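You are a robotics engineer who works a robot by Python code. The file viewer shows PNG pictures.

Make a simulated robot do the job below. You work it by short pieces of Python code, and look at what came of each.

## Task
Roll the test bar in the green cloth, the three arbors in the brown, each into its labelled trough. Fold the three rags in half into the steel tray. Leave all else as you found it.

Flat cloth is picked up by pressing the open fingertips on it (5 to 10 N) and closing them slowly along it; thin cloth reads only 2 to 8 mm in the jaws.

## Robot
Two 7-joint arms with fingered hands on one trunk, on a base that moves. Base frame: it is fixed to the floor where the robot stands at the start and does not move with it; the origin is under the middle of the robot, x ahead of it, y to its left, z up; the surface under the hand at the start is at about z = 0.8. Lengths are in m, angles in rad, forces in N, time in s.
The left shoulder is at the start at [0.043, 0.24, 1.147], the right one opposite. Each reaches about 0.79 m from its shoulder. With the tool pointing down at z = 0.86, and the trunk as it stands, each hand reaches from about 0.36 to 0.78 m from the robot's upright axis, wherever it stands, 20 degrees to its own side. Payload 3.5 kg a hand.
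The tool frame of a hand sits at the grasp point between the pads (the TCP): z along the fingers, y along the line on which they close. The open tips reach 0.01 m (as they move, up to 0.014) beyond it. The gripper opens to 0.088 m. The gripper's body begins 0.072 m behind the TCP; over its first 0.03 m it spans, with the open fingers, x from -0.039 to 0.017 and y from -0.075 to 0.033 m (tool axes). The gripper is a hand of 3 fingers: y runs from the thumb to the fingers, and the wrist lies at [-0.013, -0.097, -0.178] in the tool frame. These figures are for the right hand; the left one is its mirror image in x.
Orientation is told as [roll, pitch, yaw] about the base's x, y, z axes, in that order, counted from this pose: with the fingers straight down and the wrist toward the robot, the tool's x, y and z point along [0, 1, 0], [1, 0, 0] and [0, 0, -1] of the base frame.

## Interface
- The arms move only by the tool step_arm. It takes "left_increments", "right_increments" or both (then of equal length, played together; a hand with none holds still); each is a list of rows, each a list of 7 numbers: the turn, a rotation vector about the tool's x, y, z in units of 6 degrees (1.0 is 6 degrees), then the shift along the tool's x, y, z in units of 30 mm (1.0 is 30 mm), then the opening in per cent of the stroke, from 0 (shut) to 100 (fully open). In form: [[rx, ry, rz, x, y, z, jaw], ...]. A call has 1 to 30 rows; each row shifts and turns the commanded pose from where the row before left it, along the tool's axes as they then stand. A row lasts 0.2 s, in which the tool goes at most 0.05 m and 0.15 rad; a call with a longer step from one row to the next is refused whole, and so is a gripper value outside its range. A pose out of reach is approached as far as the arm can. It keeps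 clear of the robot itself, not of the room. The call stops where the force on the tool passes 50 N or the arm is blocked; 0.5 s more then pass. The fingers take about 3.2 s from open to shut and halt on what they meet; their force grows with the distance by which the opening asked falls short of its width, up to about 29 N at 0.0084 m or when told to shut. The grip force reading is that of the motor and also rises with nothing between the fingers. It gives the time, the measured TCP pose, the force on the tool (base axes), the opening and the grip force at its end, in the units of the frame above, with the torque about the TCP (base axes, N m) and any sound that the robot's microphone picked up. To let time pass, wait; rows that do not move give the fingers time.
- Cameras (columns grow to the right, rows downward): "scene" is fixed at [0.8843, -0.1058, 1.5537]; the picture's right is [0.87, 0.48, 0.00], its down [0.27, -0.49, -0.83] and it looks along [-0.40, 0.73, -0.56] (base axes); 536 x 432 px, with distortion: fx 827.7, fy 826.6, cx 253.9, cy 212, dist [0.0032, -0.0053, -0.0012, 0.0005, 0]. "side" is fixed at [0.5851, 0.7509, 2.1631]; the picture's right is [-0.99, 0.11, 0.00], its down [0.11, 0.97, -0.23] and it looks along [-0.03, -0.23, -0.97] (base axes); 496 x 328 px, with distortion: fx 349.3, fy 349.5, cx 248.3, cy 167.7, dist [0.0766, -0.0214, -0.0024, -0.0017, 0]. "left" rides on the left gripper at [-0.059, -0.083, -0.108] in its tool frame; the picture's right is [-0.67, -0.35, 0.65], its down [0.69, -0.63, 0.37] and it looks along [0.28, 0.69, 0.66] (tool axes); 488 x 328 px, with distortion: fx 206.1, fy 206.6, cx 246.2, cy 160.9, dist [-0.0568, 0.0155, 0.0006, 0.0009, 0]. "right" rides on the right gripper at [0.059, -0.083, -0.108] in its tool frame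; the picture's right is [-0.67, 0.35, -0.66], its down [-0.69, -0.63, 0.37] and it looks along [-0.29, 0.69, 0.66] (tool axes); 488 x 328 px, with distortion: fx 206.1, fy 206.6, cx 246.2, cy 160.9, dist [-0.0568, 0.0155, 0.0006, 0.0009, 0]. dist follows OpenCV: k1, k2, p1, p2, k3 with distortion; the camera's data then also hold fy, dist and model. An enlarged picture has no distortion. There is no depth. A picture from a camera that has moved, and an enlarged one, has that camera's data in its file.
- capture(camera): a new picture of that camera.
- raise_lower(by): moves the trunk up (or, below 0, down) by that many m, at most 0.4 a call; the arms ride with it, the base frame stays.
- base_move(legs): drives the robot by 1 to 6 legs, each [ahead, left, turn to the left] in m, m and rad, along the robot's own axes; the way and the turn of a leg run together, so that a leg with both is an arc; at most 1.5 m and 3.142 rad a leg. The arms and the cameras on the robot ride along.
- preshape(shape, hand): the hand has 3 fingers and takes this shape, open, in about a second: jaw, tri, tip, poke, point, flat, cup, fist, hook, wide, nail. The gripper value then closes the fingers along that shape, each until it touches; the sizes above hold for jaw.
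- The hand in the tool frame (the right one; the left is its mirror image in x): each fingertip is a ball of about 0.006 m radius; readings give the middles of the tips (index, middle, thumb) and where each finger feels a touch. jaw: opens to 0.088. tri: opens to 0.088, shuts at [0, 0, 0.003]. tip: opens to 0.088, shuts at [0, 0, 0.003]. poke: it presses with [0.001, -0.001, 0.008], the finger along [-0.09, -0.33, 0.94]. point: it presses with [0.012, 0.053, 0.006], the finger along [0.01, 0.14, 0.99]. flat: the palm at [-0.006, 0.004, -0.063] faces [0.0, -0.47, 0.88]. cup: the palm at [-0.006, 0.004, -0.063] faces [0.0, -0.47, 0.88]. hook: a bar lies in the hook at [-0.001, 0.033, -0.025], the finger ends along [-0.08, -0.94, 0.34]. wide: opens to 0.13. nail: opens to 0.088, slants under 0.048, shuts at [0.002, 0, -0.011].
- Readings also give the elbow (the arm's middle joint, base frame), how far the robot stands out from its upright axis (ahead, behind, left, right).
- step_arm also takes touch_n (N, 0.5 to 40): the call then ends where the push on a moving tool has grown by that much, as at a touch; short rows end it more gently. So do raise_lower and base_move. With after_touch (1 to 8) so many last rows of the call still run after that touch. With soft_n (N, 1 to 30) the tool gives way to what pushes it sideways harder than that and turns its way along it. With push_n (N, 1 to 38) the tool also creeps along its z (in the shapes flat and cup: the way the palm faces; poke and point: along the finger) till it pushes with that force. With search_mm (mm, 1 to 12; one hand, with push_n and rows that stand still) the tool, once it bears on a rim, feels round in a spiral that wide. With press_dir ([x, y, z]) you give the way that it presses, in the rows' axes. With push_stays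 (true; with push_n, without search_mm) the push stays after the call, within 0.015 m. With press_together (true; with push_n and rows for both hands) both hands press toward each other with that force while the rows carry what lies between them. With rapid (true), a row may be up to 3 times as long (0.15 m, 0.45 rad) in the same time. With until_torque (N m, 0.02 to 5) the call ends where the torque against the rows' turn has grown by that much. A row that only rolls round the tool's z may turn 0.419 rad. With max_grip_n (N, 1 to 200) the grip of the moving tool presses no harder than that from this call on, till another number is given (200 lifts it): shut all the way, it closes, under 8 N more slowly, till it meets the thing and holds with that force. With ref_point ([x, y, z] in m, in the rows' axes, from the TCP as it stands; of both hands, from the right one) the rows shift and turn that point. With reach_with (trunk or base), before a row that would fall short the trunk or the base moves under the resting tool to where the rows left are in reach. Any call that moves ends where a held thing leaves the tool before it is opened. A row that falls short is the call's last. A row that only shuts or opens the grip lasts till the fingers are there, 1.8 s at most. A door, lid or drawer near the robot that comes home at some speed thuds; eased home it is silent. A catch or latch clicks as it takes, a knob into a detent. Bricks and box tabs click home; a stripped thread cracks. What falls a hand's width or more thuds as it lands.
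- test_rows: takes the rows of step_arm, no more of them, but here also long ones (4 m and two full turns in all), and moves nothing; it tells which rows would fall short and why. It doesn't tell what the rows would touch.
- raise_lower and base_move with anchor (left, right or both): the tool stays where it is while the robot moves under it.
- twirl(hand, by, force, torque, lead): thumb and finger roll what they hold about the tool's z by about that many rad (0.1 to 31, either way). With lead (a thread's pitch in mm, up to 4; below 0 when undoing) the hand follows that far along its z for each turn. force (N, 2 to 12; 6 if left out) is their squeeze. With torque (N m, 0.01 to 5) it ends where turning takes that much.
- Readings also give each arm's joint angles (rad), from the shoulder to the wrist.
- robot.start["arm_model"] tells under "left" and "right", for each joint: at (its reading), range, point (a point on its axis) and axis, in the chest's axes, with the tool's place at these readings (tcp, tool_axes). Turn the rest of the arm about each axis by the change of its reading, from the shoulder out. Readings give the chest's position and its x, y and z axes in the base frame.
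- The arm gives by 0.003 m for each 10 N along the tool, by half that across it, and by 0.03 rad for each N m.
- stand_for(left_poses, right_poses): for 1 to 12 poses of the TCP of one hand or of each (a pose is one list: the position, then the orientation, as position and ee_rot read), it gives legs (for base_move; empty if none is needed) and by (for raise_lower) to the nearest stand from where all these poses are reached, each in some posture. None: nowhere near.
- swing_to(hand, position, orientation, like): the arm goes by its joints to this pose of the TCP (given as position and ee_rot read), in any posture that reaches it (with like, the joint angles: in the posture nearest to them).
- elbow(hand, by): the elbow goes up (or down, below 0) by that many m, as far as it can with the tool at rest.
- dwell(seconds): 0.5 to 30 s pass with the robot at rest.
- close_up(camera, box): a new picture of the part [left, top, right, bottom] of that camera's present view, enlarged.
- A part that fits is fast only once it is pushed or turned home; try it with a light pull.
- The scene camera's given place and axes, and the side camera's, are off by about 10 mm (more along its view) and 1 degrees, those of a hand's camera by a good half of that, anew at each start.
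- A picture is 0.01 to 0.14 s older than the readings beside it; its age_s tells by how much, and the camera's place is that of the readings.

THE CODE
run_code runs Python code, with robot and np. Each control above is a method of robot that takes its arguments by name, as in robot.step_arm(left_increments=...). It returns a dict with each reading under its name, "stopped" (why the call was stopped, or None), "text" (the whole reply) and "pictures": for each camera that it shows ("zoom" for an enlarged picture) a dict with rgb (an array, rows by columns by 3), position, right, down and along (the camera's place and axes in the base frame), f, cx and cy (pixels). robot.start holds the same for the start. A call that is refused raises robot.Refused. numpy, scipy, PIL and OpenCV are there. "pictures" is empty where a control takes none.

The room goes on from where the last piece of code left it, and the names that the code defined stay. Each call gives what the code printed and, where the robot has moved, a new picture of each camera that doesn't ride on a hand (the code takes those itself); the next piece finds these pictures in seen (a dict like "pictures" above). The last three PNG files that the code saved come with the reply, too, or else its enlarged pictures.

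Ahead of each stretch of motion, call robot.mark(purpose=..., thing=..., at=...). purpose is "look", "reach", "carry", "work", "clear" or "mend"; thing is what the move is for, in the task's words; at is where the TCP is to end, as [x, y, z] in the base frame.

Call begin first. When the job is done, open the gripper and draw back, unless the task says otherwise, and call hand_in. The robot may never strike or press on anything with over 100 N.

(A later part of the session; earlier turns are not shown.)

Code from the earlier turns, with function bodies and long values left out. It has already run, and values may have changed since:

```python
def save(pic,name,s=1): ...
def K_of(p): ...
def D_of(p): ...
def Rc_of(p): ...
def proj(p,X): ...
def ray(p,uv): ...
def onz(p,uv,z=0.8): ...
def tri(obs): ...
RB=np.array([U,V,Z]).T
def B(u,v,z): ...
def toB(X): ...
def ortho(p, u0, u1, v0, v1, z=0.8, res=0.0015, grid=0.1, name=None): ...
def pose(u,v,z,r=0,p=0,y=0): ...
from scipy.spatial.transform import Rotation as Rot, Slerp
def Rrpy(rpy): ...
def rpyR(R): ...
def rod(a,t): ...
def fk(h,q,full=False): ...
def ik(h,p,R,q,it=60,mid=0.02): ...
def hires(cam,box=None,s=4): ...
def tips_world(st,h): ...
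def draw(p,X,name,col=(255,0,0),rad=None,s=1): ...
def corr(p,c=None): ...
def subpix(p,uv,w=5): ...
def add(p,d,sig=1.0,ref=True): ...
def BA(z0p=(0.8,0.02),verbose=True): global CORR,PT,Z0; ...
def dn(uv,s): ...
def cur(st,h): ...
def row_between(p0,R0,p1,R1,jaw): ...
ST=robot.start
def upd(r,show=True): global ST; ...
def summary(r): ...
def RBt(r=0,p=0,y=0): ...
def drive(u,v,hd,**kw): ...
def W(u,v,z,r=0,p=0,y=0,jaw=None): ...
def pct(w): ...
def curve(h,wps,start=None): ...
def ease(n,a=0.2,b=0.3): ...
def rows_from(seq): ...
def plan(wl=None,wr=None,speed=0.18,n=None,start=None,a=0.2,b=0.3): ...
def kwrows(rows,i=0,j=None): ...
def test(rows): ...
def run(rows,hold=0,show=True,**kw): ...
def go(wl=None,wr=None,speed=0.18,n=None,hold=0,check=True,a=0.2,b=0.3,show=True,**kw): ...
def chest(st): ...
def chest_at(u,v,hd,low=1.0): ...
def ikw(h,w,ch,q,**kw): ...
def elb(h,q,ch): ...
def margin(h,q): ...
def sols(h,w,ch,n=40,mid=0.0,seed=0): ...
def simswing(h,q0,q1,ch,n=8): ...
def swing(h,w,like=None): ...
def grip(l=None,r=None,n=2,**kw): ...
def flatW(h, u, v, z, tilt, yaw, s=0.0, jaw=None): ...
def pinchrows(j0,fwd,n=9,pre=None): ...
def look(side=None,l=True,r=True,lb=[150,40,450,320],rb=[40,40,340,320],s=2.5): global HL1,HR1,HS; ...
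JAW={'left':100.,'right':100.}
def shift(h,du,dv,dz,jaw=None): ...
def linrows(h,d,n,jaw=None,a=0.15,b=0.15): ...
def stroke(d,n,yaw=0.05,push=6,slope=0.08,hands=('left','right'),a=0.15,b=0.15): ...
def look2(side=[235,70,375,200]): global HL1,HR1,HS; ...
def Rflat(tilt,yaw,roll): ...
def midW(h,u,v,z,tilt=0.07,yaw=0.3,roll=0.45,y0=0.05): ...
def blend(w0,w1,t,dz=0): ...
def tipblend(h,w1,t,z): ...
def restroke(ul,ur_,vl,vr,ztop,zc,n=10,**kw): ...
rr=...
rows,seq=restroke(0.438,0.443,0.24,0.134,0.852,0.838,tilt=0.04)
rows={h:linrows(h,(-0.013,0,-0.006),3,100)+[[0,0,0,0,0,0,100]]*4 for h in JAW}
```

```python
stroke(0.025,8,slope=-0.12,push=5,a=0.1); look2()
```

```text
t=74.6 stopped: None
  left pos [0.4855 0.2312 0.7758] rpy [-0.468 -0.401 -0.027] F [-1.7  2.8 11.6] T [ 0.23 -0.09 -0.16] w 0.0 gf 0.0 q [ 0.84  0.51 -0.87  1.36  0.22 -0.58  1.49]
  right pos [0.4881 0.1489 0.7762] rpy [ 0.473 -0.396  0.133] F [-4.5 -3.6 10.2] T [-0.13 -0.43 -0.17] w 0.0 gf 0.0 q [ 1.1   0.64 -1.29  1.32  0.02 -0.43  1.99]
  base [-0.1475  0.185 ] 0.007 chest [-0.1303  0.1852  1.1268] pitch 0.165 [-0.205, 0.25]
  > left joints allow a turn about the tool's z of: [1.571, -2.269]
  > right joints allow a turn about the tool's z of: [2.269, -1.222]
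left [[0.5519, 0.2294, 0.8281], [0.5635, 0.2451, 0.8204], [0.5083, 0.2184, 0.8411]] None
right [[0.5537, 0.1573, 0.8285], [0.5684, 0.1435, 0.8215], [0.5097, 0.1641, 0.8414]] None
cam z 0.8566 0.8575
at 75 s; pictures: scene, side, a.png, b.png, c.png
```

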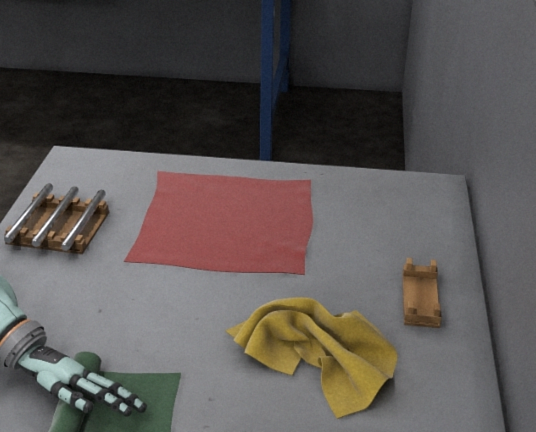

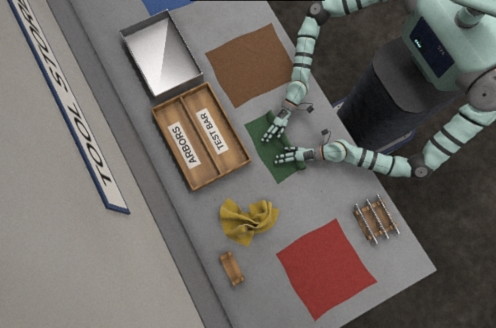

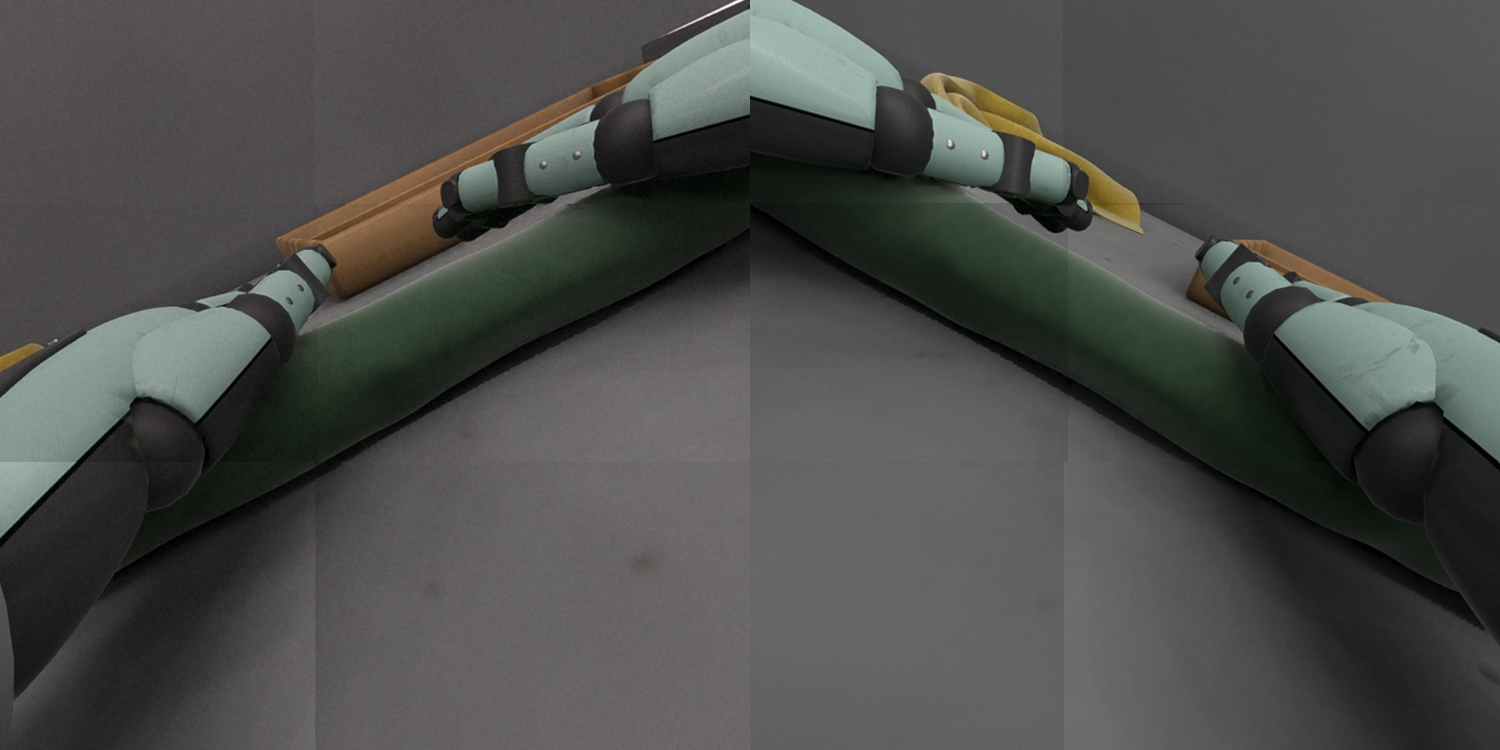

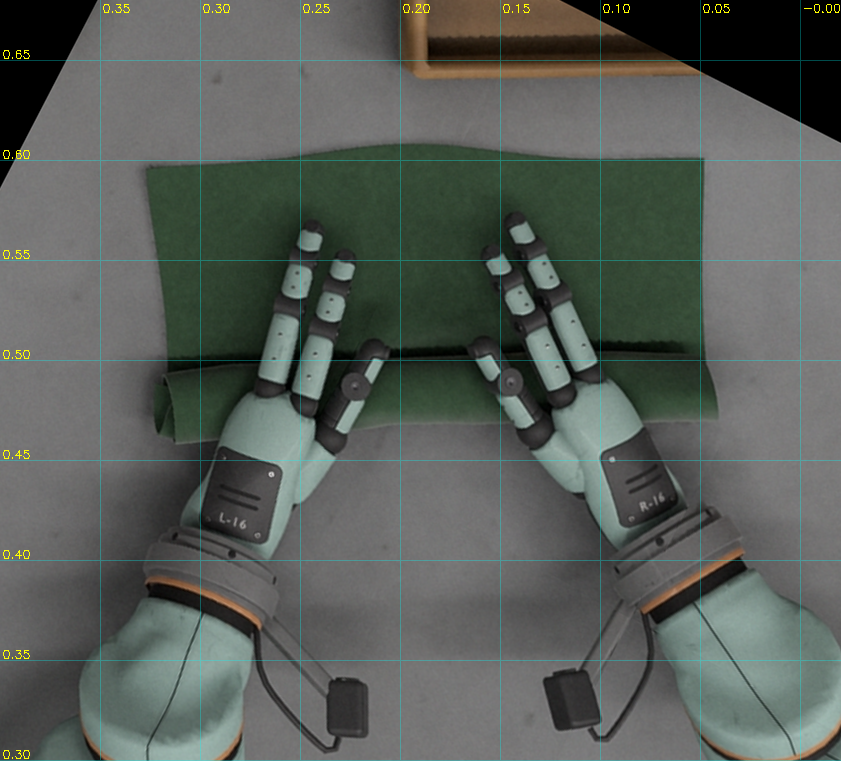

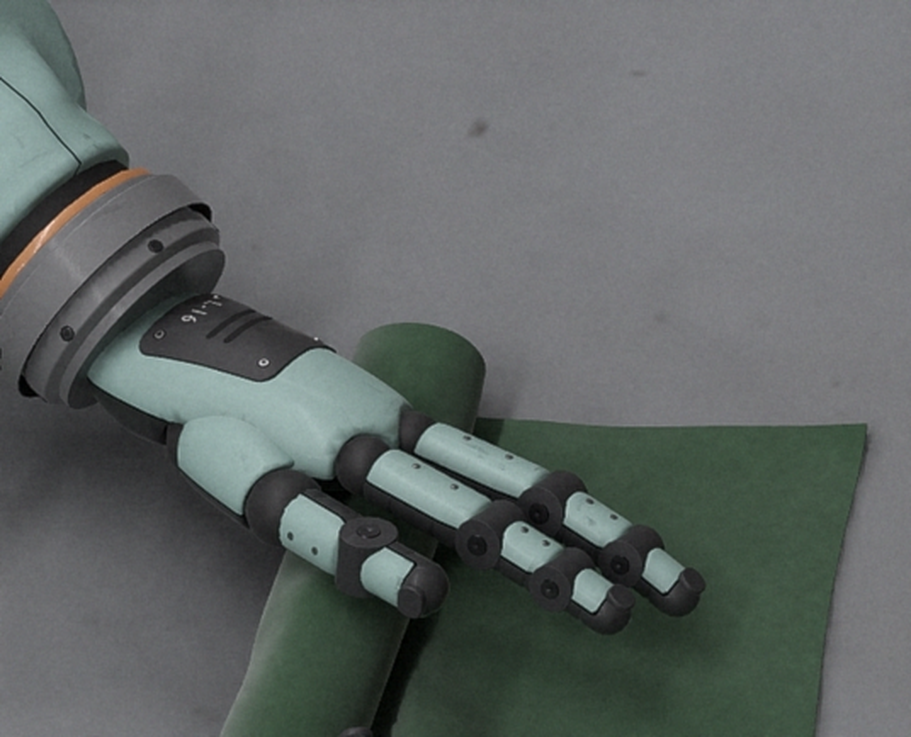

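```python
def restroke1(h,u,v,ztop,zc,n=8,**kw):
    w=midW(h,u,v,zc,**kw); ws=[tipblend(h,w,0.0,ztop-0.004),tipblend(h,w,0.45,ztop+0.004),tipblend(h,w,0.93,ztop),w]
    return plan(ws if h=='left' else None,ws if h=='right' else None,n=n)[0]
for h,u,v in (('right',0.497,0.137),('left',0.492,0.241)):
    rows=restroke1(h,u,v,0.856,0.840,tilt=0.04)
    assert test(rows); run(rows,show=False)
    run({h:[[0,0,0,0,0,0,100]]*4},push_n=6,show=False)
    print(h,toB(tips_world(ST,h)).round(4).tolist(),ST[h+'_fingertips'][1],toB(ST[h+'_ft_force']))
summary(ST); look2()
```

```text
8 rows: ['every row is in reach']
right [[0.4838, 0.1529, 0.8387], [0.4981, 0.1394, 0.8307], [0.4398, 0.1597, 0.8517]] [-0.0092, 0.0897, -0.0169] [-2.6927 -1.9569  2.5   ]
8 rows: ['every row is in reach']
left [[0.48, 0.2245, 0.8391], [0.4922, 0.2387, 0.8327], [0.4363, 0.2144, 0.8525]] [0.0078, 0.09, -0.0176] [0.6163 1.5843 0.5   ]
t=81.7 stopped: None
  left pos [0.4135 0.2255 0.7869] rpy [-0.501 -0.4   -0.027] F [0.6 1.6 0.5] T [-0.13 -0.   -0.24] w 0.0 gf 0.0 q [ 0.66  0.57 -0.82  1.72  0.17 -0.77  1.57]
  right pos [0.4187 0.1459 0.7853] rpy [ 0.501 -0.4    0.118] F [-0.9 -2.8 -1.1] T [ 0.46 -0.5   0.1 ] w 0.0 gf 0.0 q [ 0.96  0.77 -1.23  1.69  0.   -0.66  2.06]
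  base [-0.1475  0.185 ] 0.006 chest [-0.1262  0.185   1.1259] pitch 0.17 [-0.204, 0.25]
  > left joints allow a turn about the tool's z of: [5.411, -1.396]
cam z 0.8681 0.8662
at 82 s; pictures: scene, side, a.png, b.png, c.png
```

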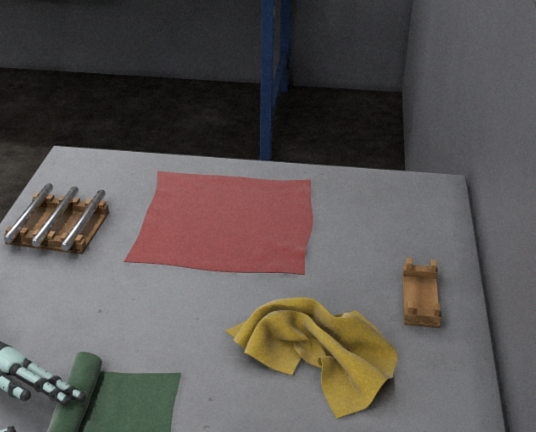

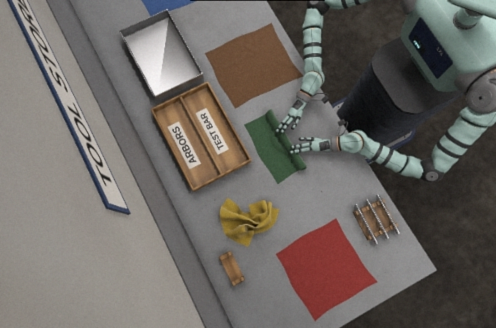

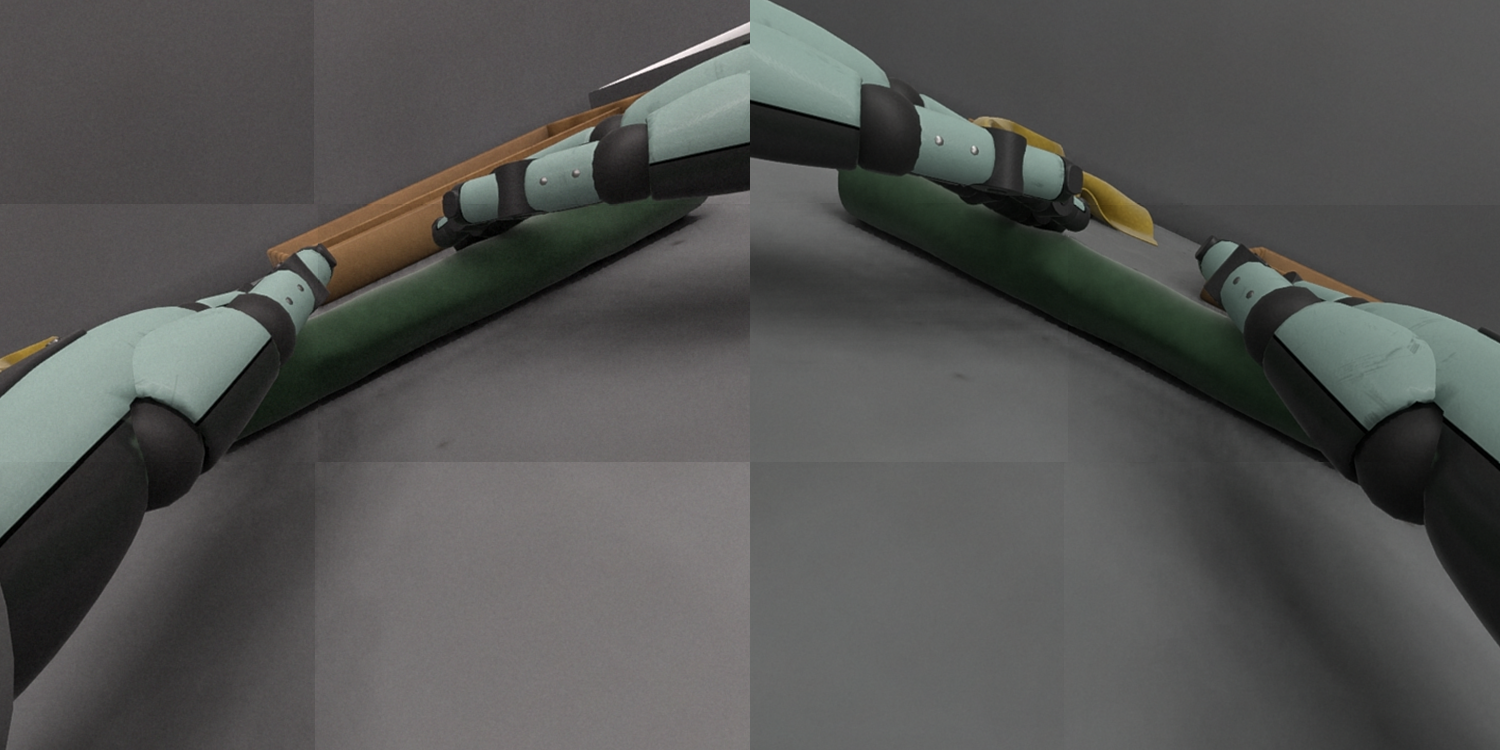

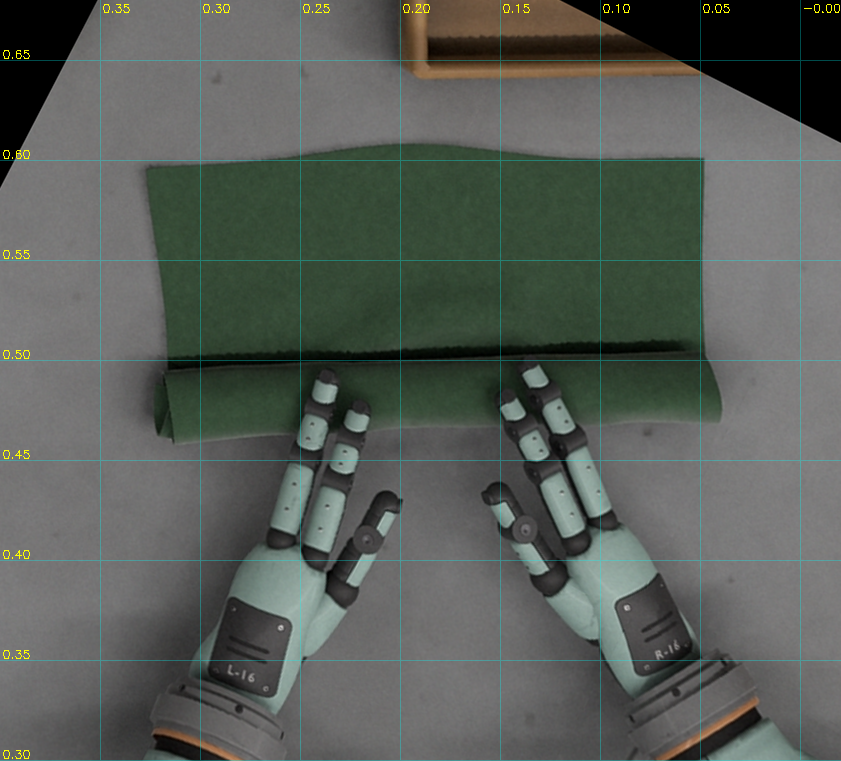

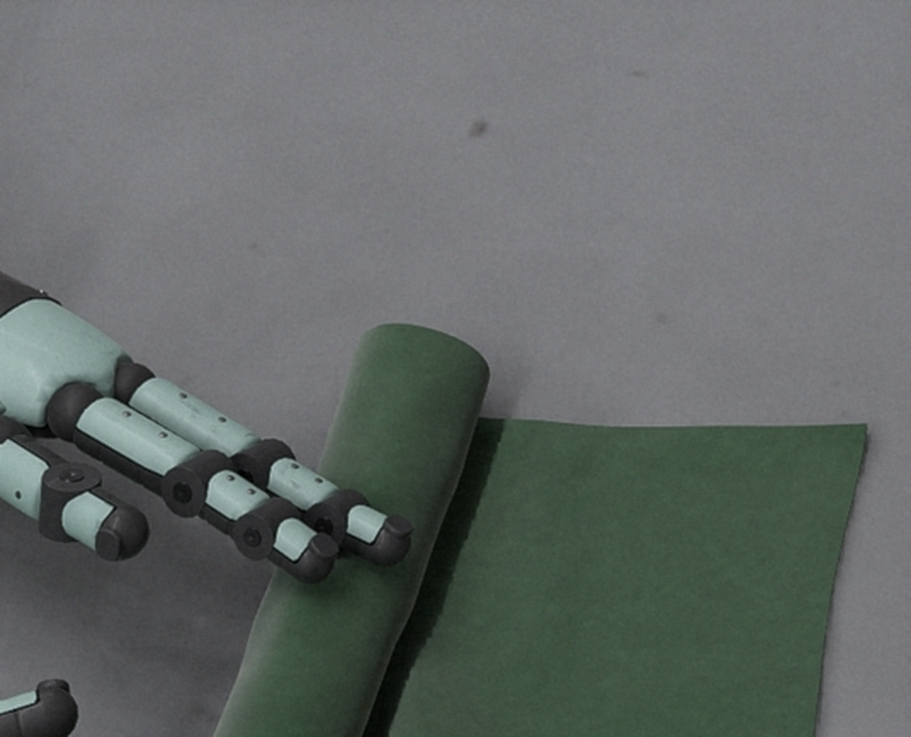

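```python
def stroke2(d,n,yaw=0.045,push=5,slope=0.03,dz0=-0.003,hands=('left','right')):
    rows={h:linrows(h,(0,0,dz0),2,100,0,0)+linrows(h,(2*d*np.cos(yaw),2*d*np.sin(yaw),-d*slope),n,100,0.15,0.15) for h in hands}
    assert test(rows)
    run(rows,push_n=push)
    for h in hands: print(h,toB(tips_world(ST,h)).round(4).tolist(),ST.get(h+'_touch'))
robot.mark(purpose='work',thing='test bar in the green cloth',at=(np.array(ST['left_position'])+B(0.132,0.006,-0.005)).tolist())
stroke2(0.066,16); look2()
```

```text
18 rows: ['every row is in reach']
t=85.7 stopped: None
  left pos [0.5434 0.2271 0.7771] rpy [-0.489 -0.401 -0.031] F [-1.3  0.6 10.6] T [ 0.45 -0.2  -0.06] w 0.0 gf 0.0 q [ 1.03  0.43 -0.95  1.01  0.31 -0.35  1.39]
  right pos [0.5481 0.1546 0.7783] rpy [ 0.485 -0.403  0.123] F [-5.4 -3.4 13.3] T [-0.33 -0.44 -0.16] w 0.0 gf 0.1 q [ 1.21  0.49 -1.31  0.94  0.04 -0.18  1.91]
  base [-0.1475  0.185 ] 0.006 chest [-0.13    0.1851  1.1262] pitch 0.166 [-0.204, 0.25]
  > left joints allow a turn about the tool's z of: [0.698, -1.571]
  > right joints allow a turn about the tool's z of: [1.571, -0.524]
left [[0.6099, 0.2256, 0.8294], [0.6204, 0.2382, 0.8168], [0.5661, 0.2153, 0.8426]] None
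right [[0.6135, 0.162, 0.831], [0.6269, 0.1496, 0.8188], [0.5695, 0.169, 0.8438]] None
cam z 0.858 0.8588
at 87 s; pictures: scene, side, a.png, b.png, c.png
```

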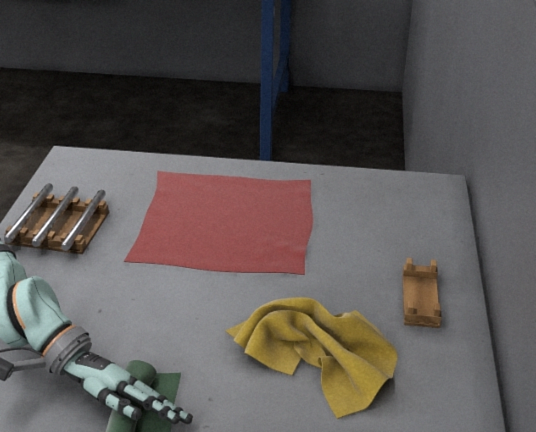

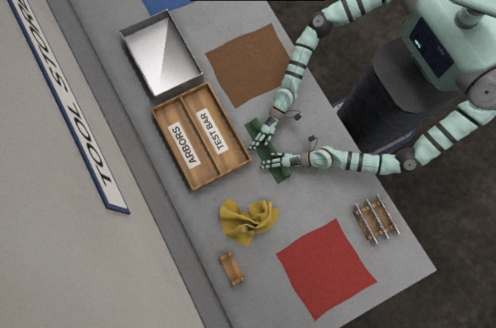

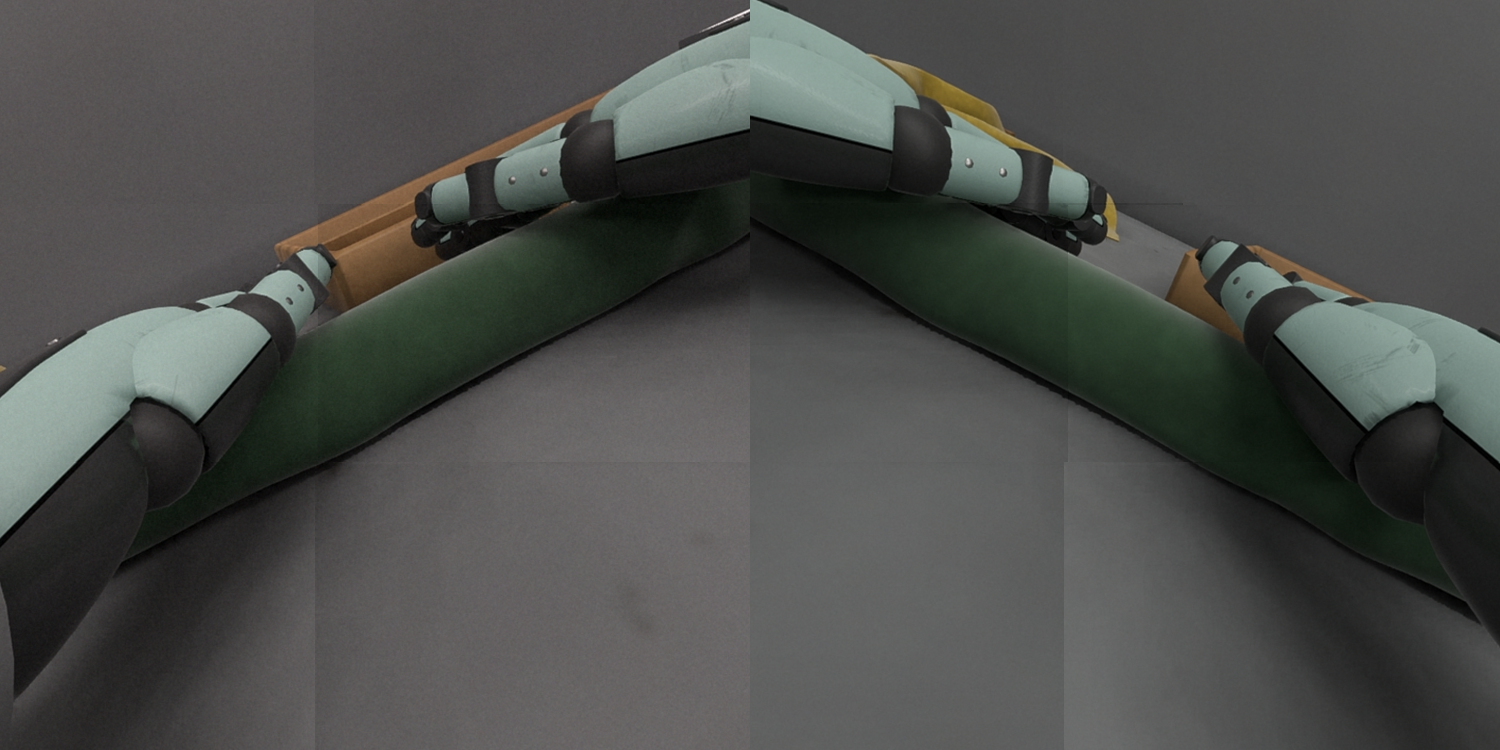

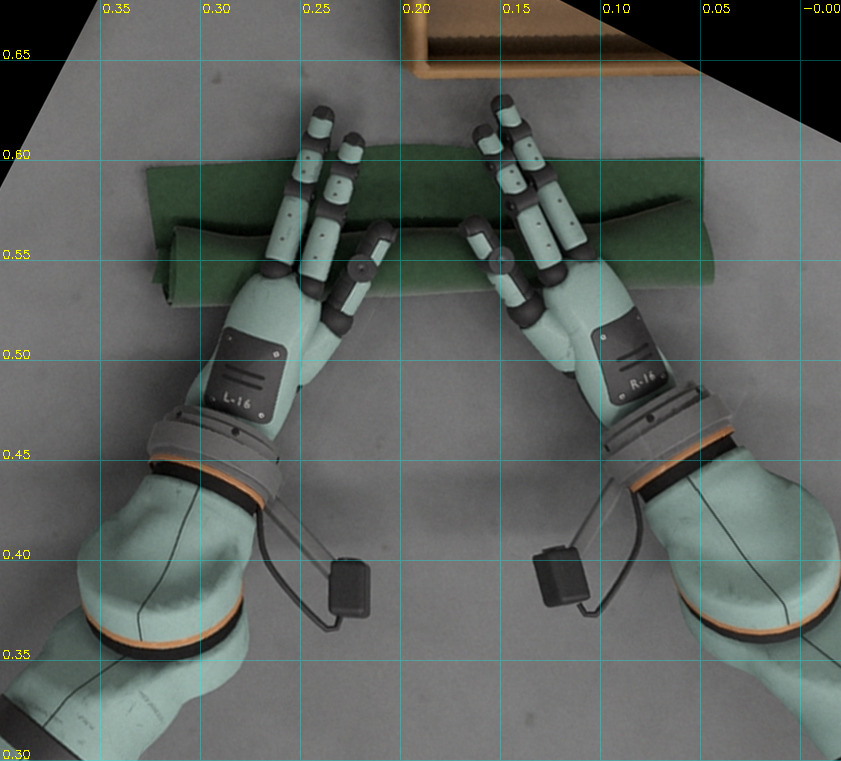

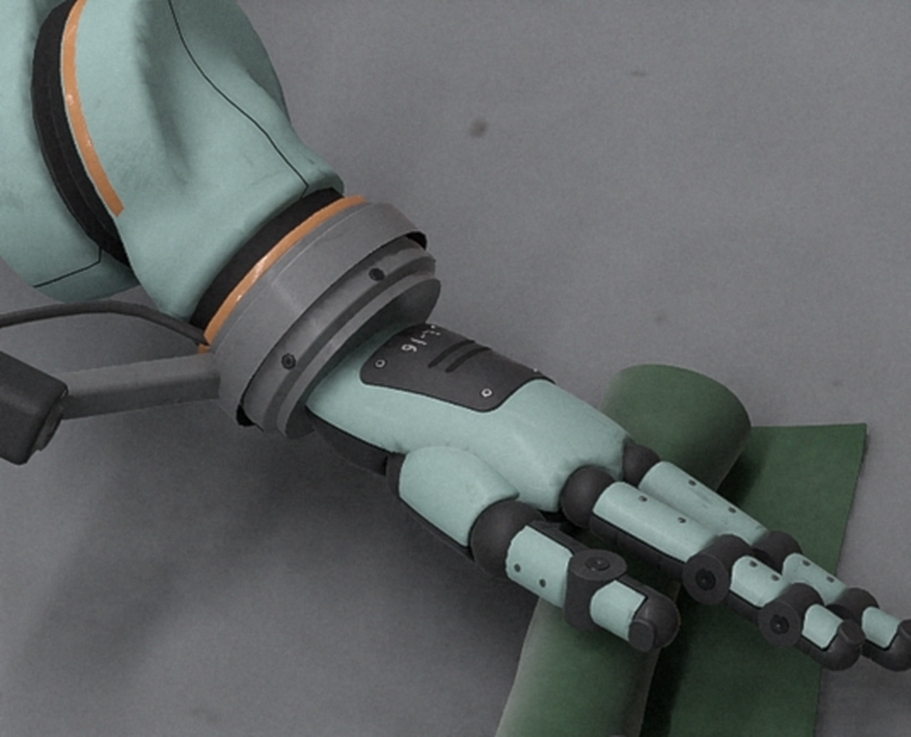

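```python
h='left'; rows=restroke1(h,0.555,0.238,0.858,0.839,tilt=0.04)
assert test(rows); run(rows,show=False)
run({h:[[0,0,0,0,0,0,100]]*3},push_n=6,push_stays=True,show=False)
print(h,toB(tips_world(ST,h)).round(4).tolist(),ST[h+'_fingertips'][1],toB(ST[h+'_ft_force']))
robot.mark(purpose='clear',thing='test bar in the green cloth',at=B(0.47,0.06,0.89).tolist())
go(None,[shift('right',-0.002,-0.002,0.03),W(0.47,0.06,0.89,0,-0.3,0.05)],speed=0.16)
robot.mark(purpose='work',thing='test bar in the green cloth',at=(np.array(ST['left_position'])+B(0.08,0.004,-0.005)).tolist())
stroke2(0.041,11,hands=('left',),dz0=-0.001,slope=0.05); look2()
```

```text
8 rows: ['every row is in reach']
left [[0.5434, 0.2233, 0.8411], [0.5561, 0.2384, 0.8339], [0.4999, 0.2132, 0.855]] [0.0089, 0.0903, -0.0173] [1.6259 0.8697 0.7   ]
11 rows: ['every row is in reach']
t=92.7 stopped: None
  left pos [0.4768 0.2212 0.7858] rpy [-0.506 -0.405 -0.018] F [1.5 3.3 6.1] T [-0.1  -0.44 -0.12] w 0.0 gf 0.1 q [ 0.82  0.51 -0.84  1.44  0.21 -0.61  1.51]
  right pos [0.4716 0.059  0.8842] rpy [ 0.017 -0.297  0.055] F [-1.5 -1.1 -0.1] T [ 0.23 -0.18  0.09] w 0.0 gf 0.3 q [ 1.61  0.94 -1.67  1.78  0.78 -1.13  2.01]
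  base [-0.1474  0.1849] 0.007 chest [-0.1264  0.1852  1.1266] pitch 0.169 [-0.204, 0.251]
  > right joints allow a turn about the tool's z of: [1.047, -2.967]
13 rows: ['every row is in reach']
t=96.0 stopped: None
  left pos [0.5583 0.2243 0.7795] rpy [-0.503 -0.396 -0.022] F [-0.5  2.8  5.2] T [-0.02 -0.12 -0.21] w 0.0 gf 0.1 q [ 1.07  0.41 -0.97  0.93  0.35 -0.3   1.37]
  right pos [0.4716 0.0589 0.8838] rpy [ 0.017 -0.297  0.055] F [-1.3 -0.6  0.2] T [ 0.12 -0.12  0.01] w 0.0 gf 0.0 q [ 1.61  0.94 -1.67  1.78  0.78 -1.13  2.01]
  base [-0.1475  0.185 ] 0.007 chest [-0.1262  0.185   1.1265] pitch 0.169 [-0.204, 0.251]
  > left joints allow a turn about the tool's z of: [0.698, -1.396]
left [[0.625, 0.2236, 0.8314], [0.6371, 0.2381, 0.8223], [0.5814, 0.2134, 0.845]] None
cam z 0.861 0.9638
at 96 s; pictures: scene, side, a.png, b.png, c.png
```

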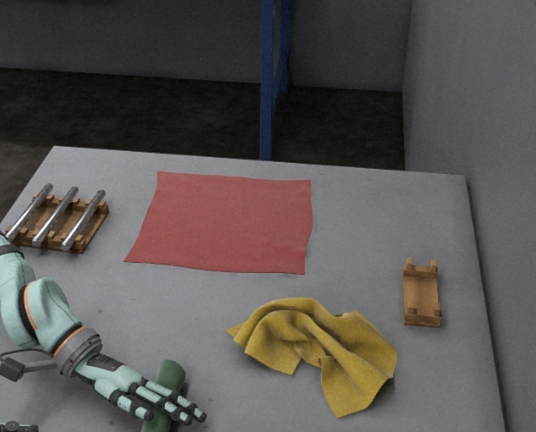

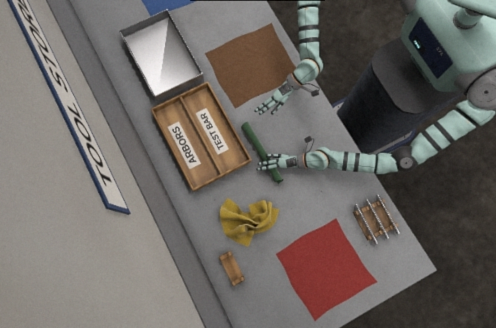

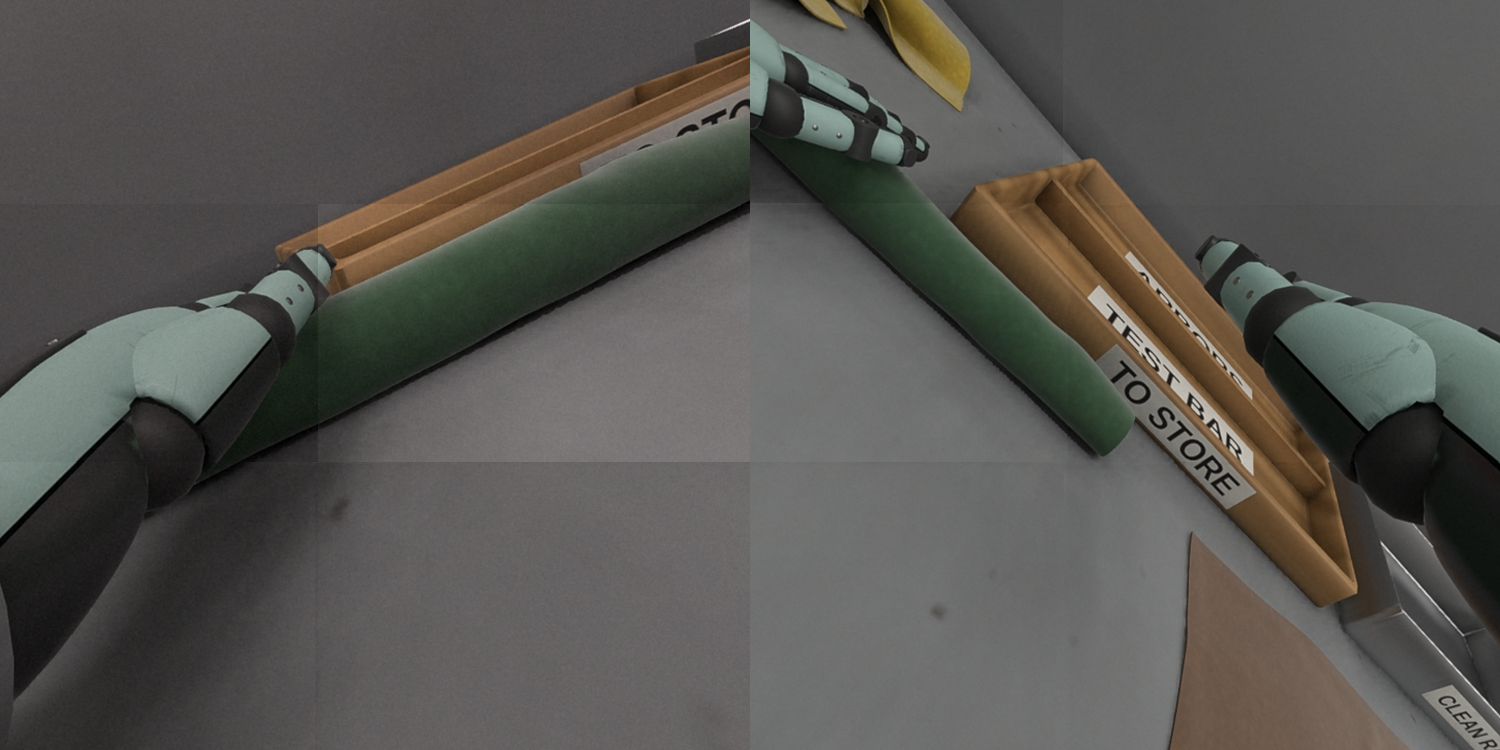

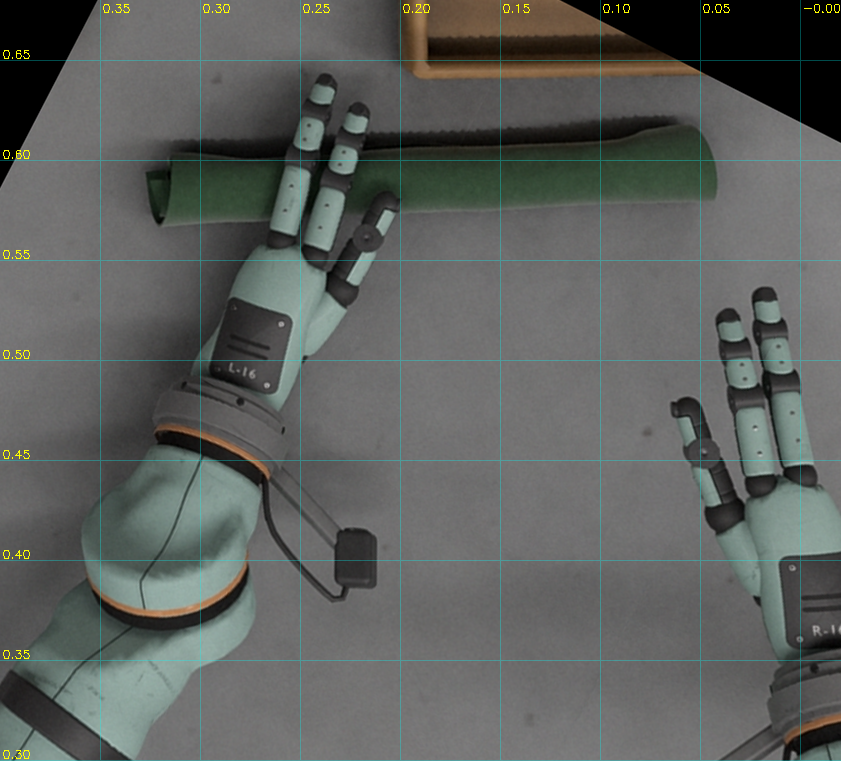

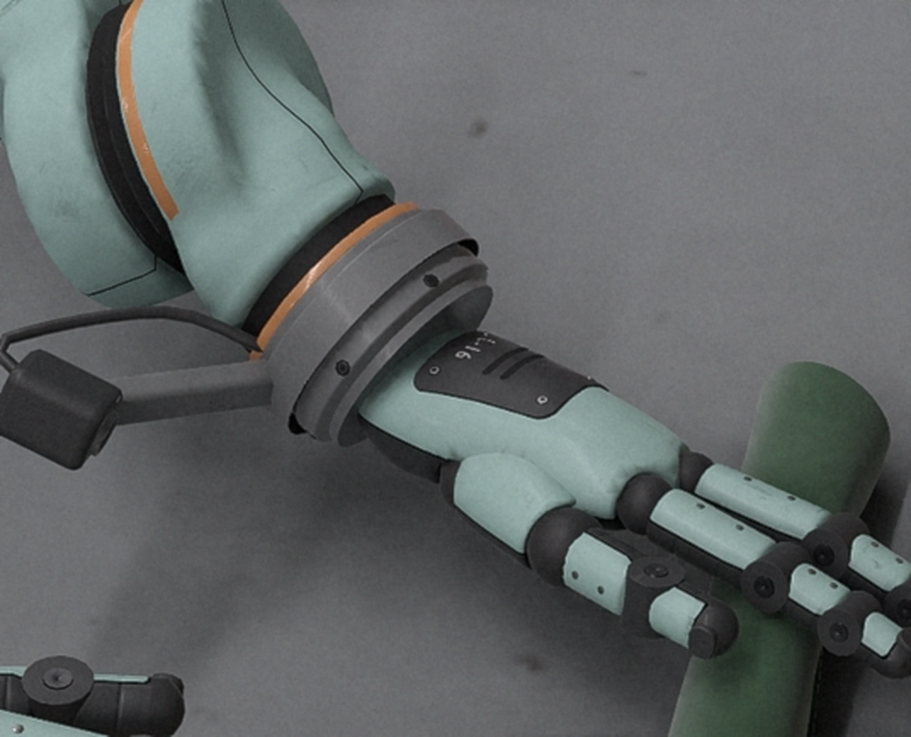

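```python
def best(h,w,ch,seeds=None):
    out=None
    for s in (seeds or [(1.1,0.5,-1.0,1.5,0.9,-1.6,1.9),(0.8,1.2,-0.8,1.5,1.2,-1.4,1.2),(1.6,0.1,-1.5,1.2,1.0,-1.3,2.3)]):
        q,e=ikw(h,w,ch,s,it=40)
        if e<1.5e-3 and (out is None or margin(h,q)>margin(h,out)): out=q
    return out
PL=np.array([(0.19,0.09),(0.19,-0.09),(0.12,0.16),(0.12,-0.16),(-0.16,0.16),(-0.16,-0.16),(-0.23,0.09),(-0.23,-0.09)])
res=[]
for hd in [0,-0.3,-0.6]:
  for ur in [-0.03,-0.09,-0.15]:
    for vr in [-0.1,-0.04,0.02,0.08]:
        ch=chest_at(ur,vr,hd,0.17)
        qs=[best('left',w,ch) for w in (W(0.28,0.62,0.823,0,0,-0.05),W(0.373,0.615,0.823,0,0,-0.05),W(0.34,-0.176,0.81),W(0.40,-0.176,0.81))]
        if all(q is not None for q in qs):
            print(hd,ur,vr,[round(margin('left',q),2) for q in qs],[round(q[3],2) for q in qs],qs[2].round(2),elb('left',qs[2],ch).round(2))
for ur,vr in [(-0.02,0.184),(-0.01,0.12),(-0.02,0.05)]:
    ch=chest_at(ur,vr,0.01,0.17)
    for h in ['right','left']:
        print(ur,vr,h,[None if q is None else q.round(2).tolist() for q in [best(h,w,ch) for w in (W(0.59,0.192,0.816,0,-0.15,0.045),W(0.722,0.009,0.825,0,-0.15,0.017))]])
```

```text
0 -0.03 -0.1 [np.float64(0.74), np.float64(0.82), np.float64(0.4), np.float64(0.6)] [np.float64(1.1), np.float64(0.86), np.float64(1.92), np.float64(1.77)] [ 1.01  0.15 -1.22  1.92  1.15 -2.47  2.49] [0.27 0.12 0.92]
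0 -0.03 -0.04 [np.float64(0.59), np.float64(0.77), np.float64(0.39), np.float64(0.51)] [np.float64(1.47), np.float64(1.28), np.float64(1.69), np.float64(1.54)] [ 1.12 -0.01 -1.25  1.69  1.13 -2.37  2.49] [0.28 0.12 0.94]
0 -0.03 0.02 [np.float64(0.47), np.float64(0.48), np.float64(0.27), np.float64(0.3)] [np.float64(1.73), np.float64(1.57), np.float64(1.42), np.float64(1.25)] [ 1.6  -0.13 -1.54  1.42  1.37 -1.93  2.59] [0.31 0.11 1.06]
0 -0.03 0.08 [np.float64(0.44), np.float64(0.66), np.float64(0.06), np.float64(0.05)] [np.float64(1.99), np.float64(1.79), np.float64(1.06), np.float64(0.84)] [ 1.64 -0.35 -1.51  1.06  1.33 -1.81  2.42] [0.27 0.11 1.06]
0 -0.09 -0.1 [np.float64(0.89), np.float64(0.4), np.float64(0.6), np.float64(0.71)] [np.float64(0.92), np.float64(0.44), np.float64(1.77), np.float64(1.58)] [ 1.1   0.2  -1.17  1.77  1.05 -2.19  2.26] [0.23 0.12 0.95]
0 -0.09 -0.04 [np.float64(0.71), np.float64(0.59), np.float64(0.51), np.float64(0.51)] [np.float64(1.34), np.float64(1.04), np.float64(1.54), np.float64(1.34)] [ 1.58  0.1  -1.55  1.54  1.29 -1.82  2.46] [0.28 0.11 1.06]
0 -0.09 0.02 [np.float64(0.62), np.float64(0.73), np.float64(0.3), np.float64(0.28)] [np.float64(1.63), np.float64(1.36), np.float64(1.25), np.float64(1.02)] [ 1.61 -0.1  -1.53  1.25  1.29 -1.75  2.36] [0.25 0.11 1.06]
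0 -0.15 -0.04 [np.float64(0.46), np.float64(0.67), np.float64(0.51), np.float64(0.46)] [np.float64(1.13), np.float64(0.7), np.float64(1.34), np.float64(1.06)] [ 1.59  0.11 -1.53  1.34  1.24 -1.63  2.23] [0.22 0.11 1.07]
0 -0.15 0.02 [np.float64(0.54), np.float64(0.87), np.float64(0.28), np.float64(0.17)] [np.float64(1.44), np.float64(1.12), np.float64(1.02), np.float64(0.61)] [ 1.63 -0.12 -1.52  1.02  1.26 -1.55  2.12] [0.19 0.11 1.07]
-0.3 -0.03 -0.1 [np.float64(0.24), np.float64(0.77), np.float64(0.06), np.float64(0.39)] [np.float64(0.97), np.float64(0.81), np.float64(2.15), np.float64(2.05)] [ 0.53  0.17 -0.88  2.15  0.96 -2.81  2.41] [0.23 0.09 0.84]
-0.3 -0.09 -0.1 [np.float64(0.79), np.float64(0.46), np.float64(0.39), np.float64(0.62)] [np.float64(0.86), np.float64(0.49), np.float64(2.05), np.float64(1.89)] [ 0.93  0.48 -1.07  2.05  1.22 -2.48  2.58] [0.29 0.12 0.93]
-0.3 -0.09 -0.04 [np.float64(0.38), np.float64(0.71), np.float64(0.42), np.float64(0.68)] [np.float64(1.29), np.float64(1.08), np.float64(1.84), np.float64(1.69)] [ 1.03  0.32 -1.1   1.84  1.21 -2.44  2.57] [0.29 0.12 0.94]
-0.3 -0.09 0.02 [np.float64(0.04), np.float64(0.55), np.float64(0.49), np.float64(0.6)] [np.float64(1.57), np.float64(1.43), np.float64(1.6), np.float64(1.44)] [ 1.14  0.16 -1.12  1.6   1.15 -2.33  2.51] [0.28 0.12 0.96]
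-0.3 -0.09 0.08 [np.float64(0.1), np.float64(0.49), np.float64(0.44), np.float64(0.49)] [np.float64(1.84), np.float64(1.71), np.float64(1.3), np.float64(1.13)] [ 1.58  0.07 -1.51  1.3   1.39 -1.88  2.56] [0.3  0.11 1.06]
-0.3 -0.15 -0.04 [np.float64(0.66), np.float64(0.81), np.float64(0.68), np.float64(0.79)] [np.float64(1.16), np.float64(0.85), np.float64(1.69), np.float64(1.5)] [ 1.09  0.37 -1.05  1.69  1.09 -2.18  2.31] [0.25 0.12 0.96]
-0.3 -0.15 0.02 [np.float64(0.53), np.float64(0.68), np.float64(0.6), np.float64(0.71)] [np.float64(1.5), np.float64(1.25), np.float64(1.44), np.float64(1.24)] [ 1.19  0.2  -1.08  1.44  1.05 -2.09  2.27] [0.24 0.12 0.97]
-0.3 -0.15 0.08 [np.float64(0.23), np.float64(0.61), np.float64(0.49), np.float64(0.46)] [np.float64(1.74), np.float64(1.53), np.float64(1.13), np.float64(0.87)] [ 1.58  0.09 -1.5   1.13  1.32 -1.7   2.33] [0.24 0.11 1.07]
-0.02 0.184 right [[1.54, 0.48, -1.58, 1.4, 0.96, -1.27, 1.96], [1.52, 0.64, -1.62, 0.88, 1.21, -0.68, 1.19]]
-0.02 0.184 left [[1.54, 0.46, -1.58, 1.39, 0.99, -1.34, 2.03], None]
-0.01 0.12 right [[1.57, 0.29, -1.57, 1.25, 1.01, -1.32, 1.98], [1.53, 0.53, -1.59, 0.89, 1.13, -0.8, 1.34]]
-0.01 0.12 left [[1.12, 0.56, -1.06, 1.58, 0.79, -1.54, 1.73], None]
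-0.02 0.05 right [[1.61, 0.0, -1.56, 0.84, 1.06, -1.22, 1.83], [1.56, 0.25, -1.53, 0.54, 1.21, -0.8, 1.2]]
-0.02 0.05 left [[1.0, 0.69, -0.92, 1.63, 0.77, -1.45, 1.55], None]
at 96 s; pictures: none, as the robot has not moved
```

```python
robot.mark(purpose='clear',thing='test bar in the green cloth',at=B(0.36,0.52,0.91).tolist())
go([shift('left',0,0.001,0.025),W(0.49,0.30,0.88,-0.3,-0.3,0),W(0.36,0.52,0.91,0,0,0)],None,speed=0.2,show=False)
robot.mark(purpose='reach',thing='test bar in the green cloth',at=B(0.59,0.192,0.816).tolist())
upd(robot.preshape(shape='jaw',hand='left'),False); upd(robot.preshape(shape='jaw',hand='right'),False)
drive(-0.02,0.11,0.012)
HS=hires('side',[215,70,335,200],6); ortho(corr(HS),0.45,0.8,-0.05,0.40,z=0.816,res=0.0005,grid=0.05,name='b.png')
HR1=hires('right',[0,0,388,328],2.5); save(HR1,'a.png')
```

```text
17 rows: ['every row is in reach']
t=104.6 stopped: None
  left pos [0.4845 0.4453 0.9079] rpy [-0.004  0.002  0.003] F [-0.9  1.1 -0.8] T [-0.21 -0.02  0.03] w 0.0871 gf 0.0 q [ 0.94  1.54 -0.89  2.06  1.33 -1.14  1.28]
  right pos [ 0.5987 -0.0138  0.8837] rpy [ 0.016 -0.297  0.058] F [-3.1 -2.9  0.6] T [ 0.27 -0.31  0.08] w 0.0823 gf 0.1 q [ 1.61  0.94 -1.67  1.78  0.78 -1.13  2.01]
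  base [-0.0241  0.1119] 0.009 chest [0.0012 0.1106 1.1256] pitch 0.171 [-0.204, 0.251]
at 105 s; pictures: scene, side, b.png, a.png
```

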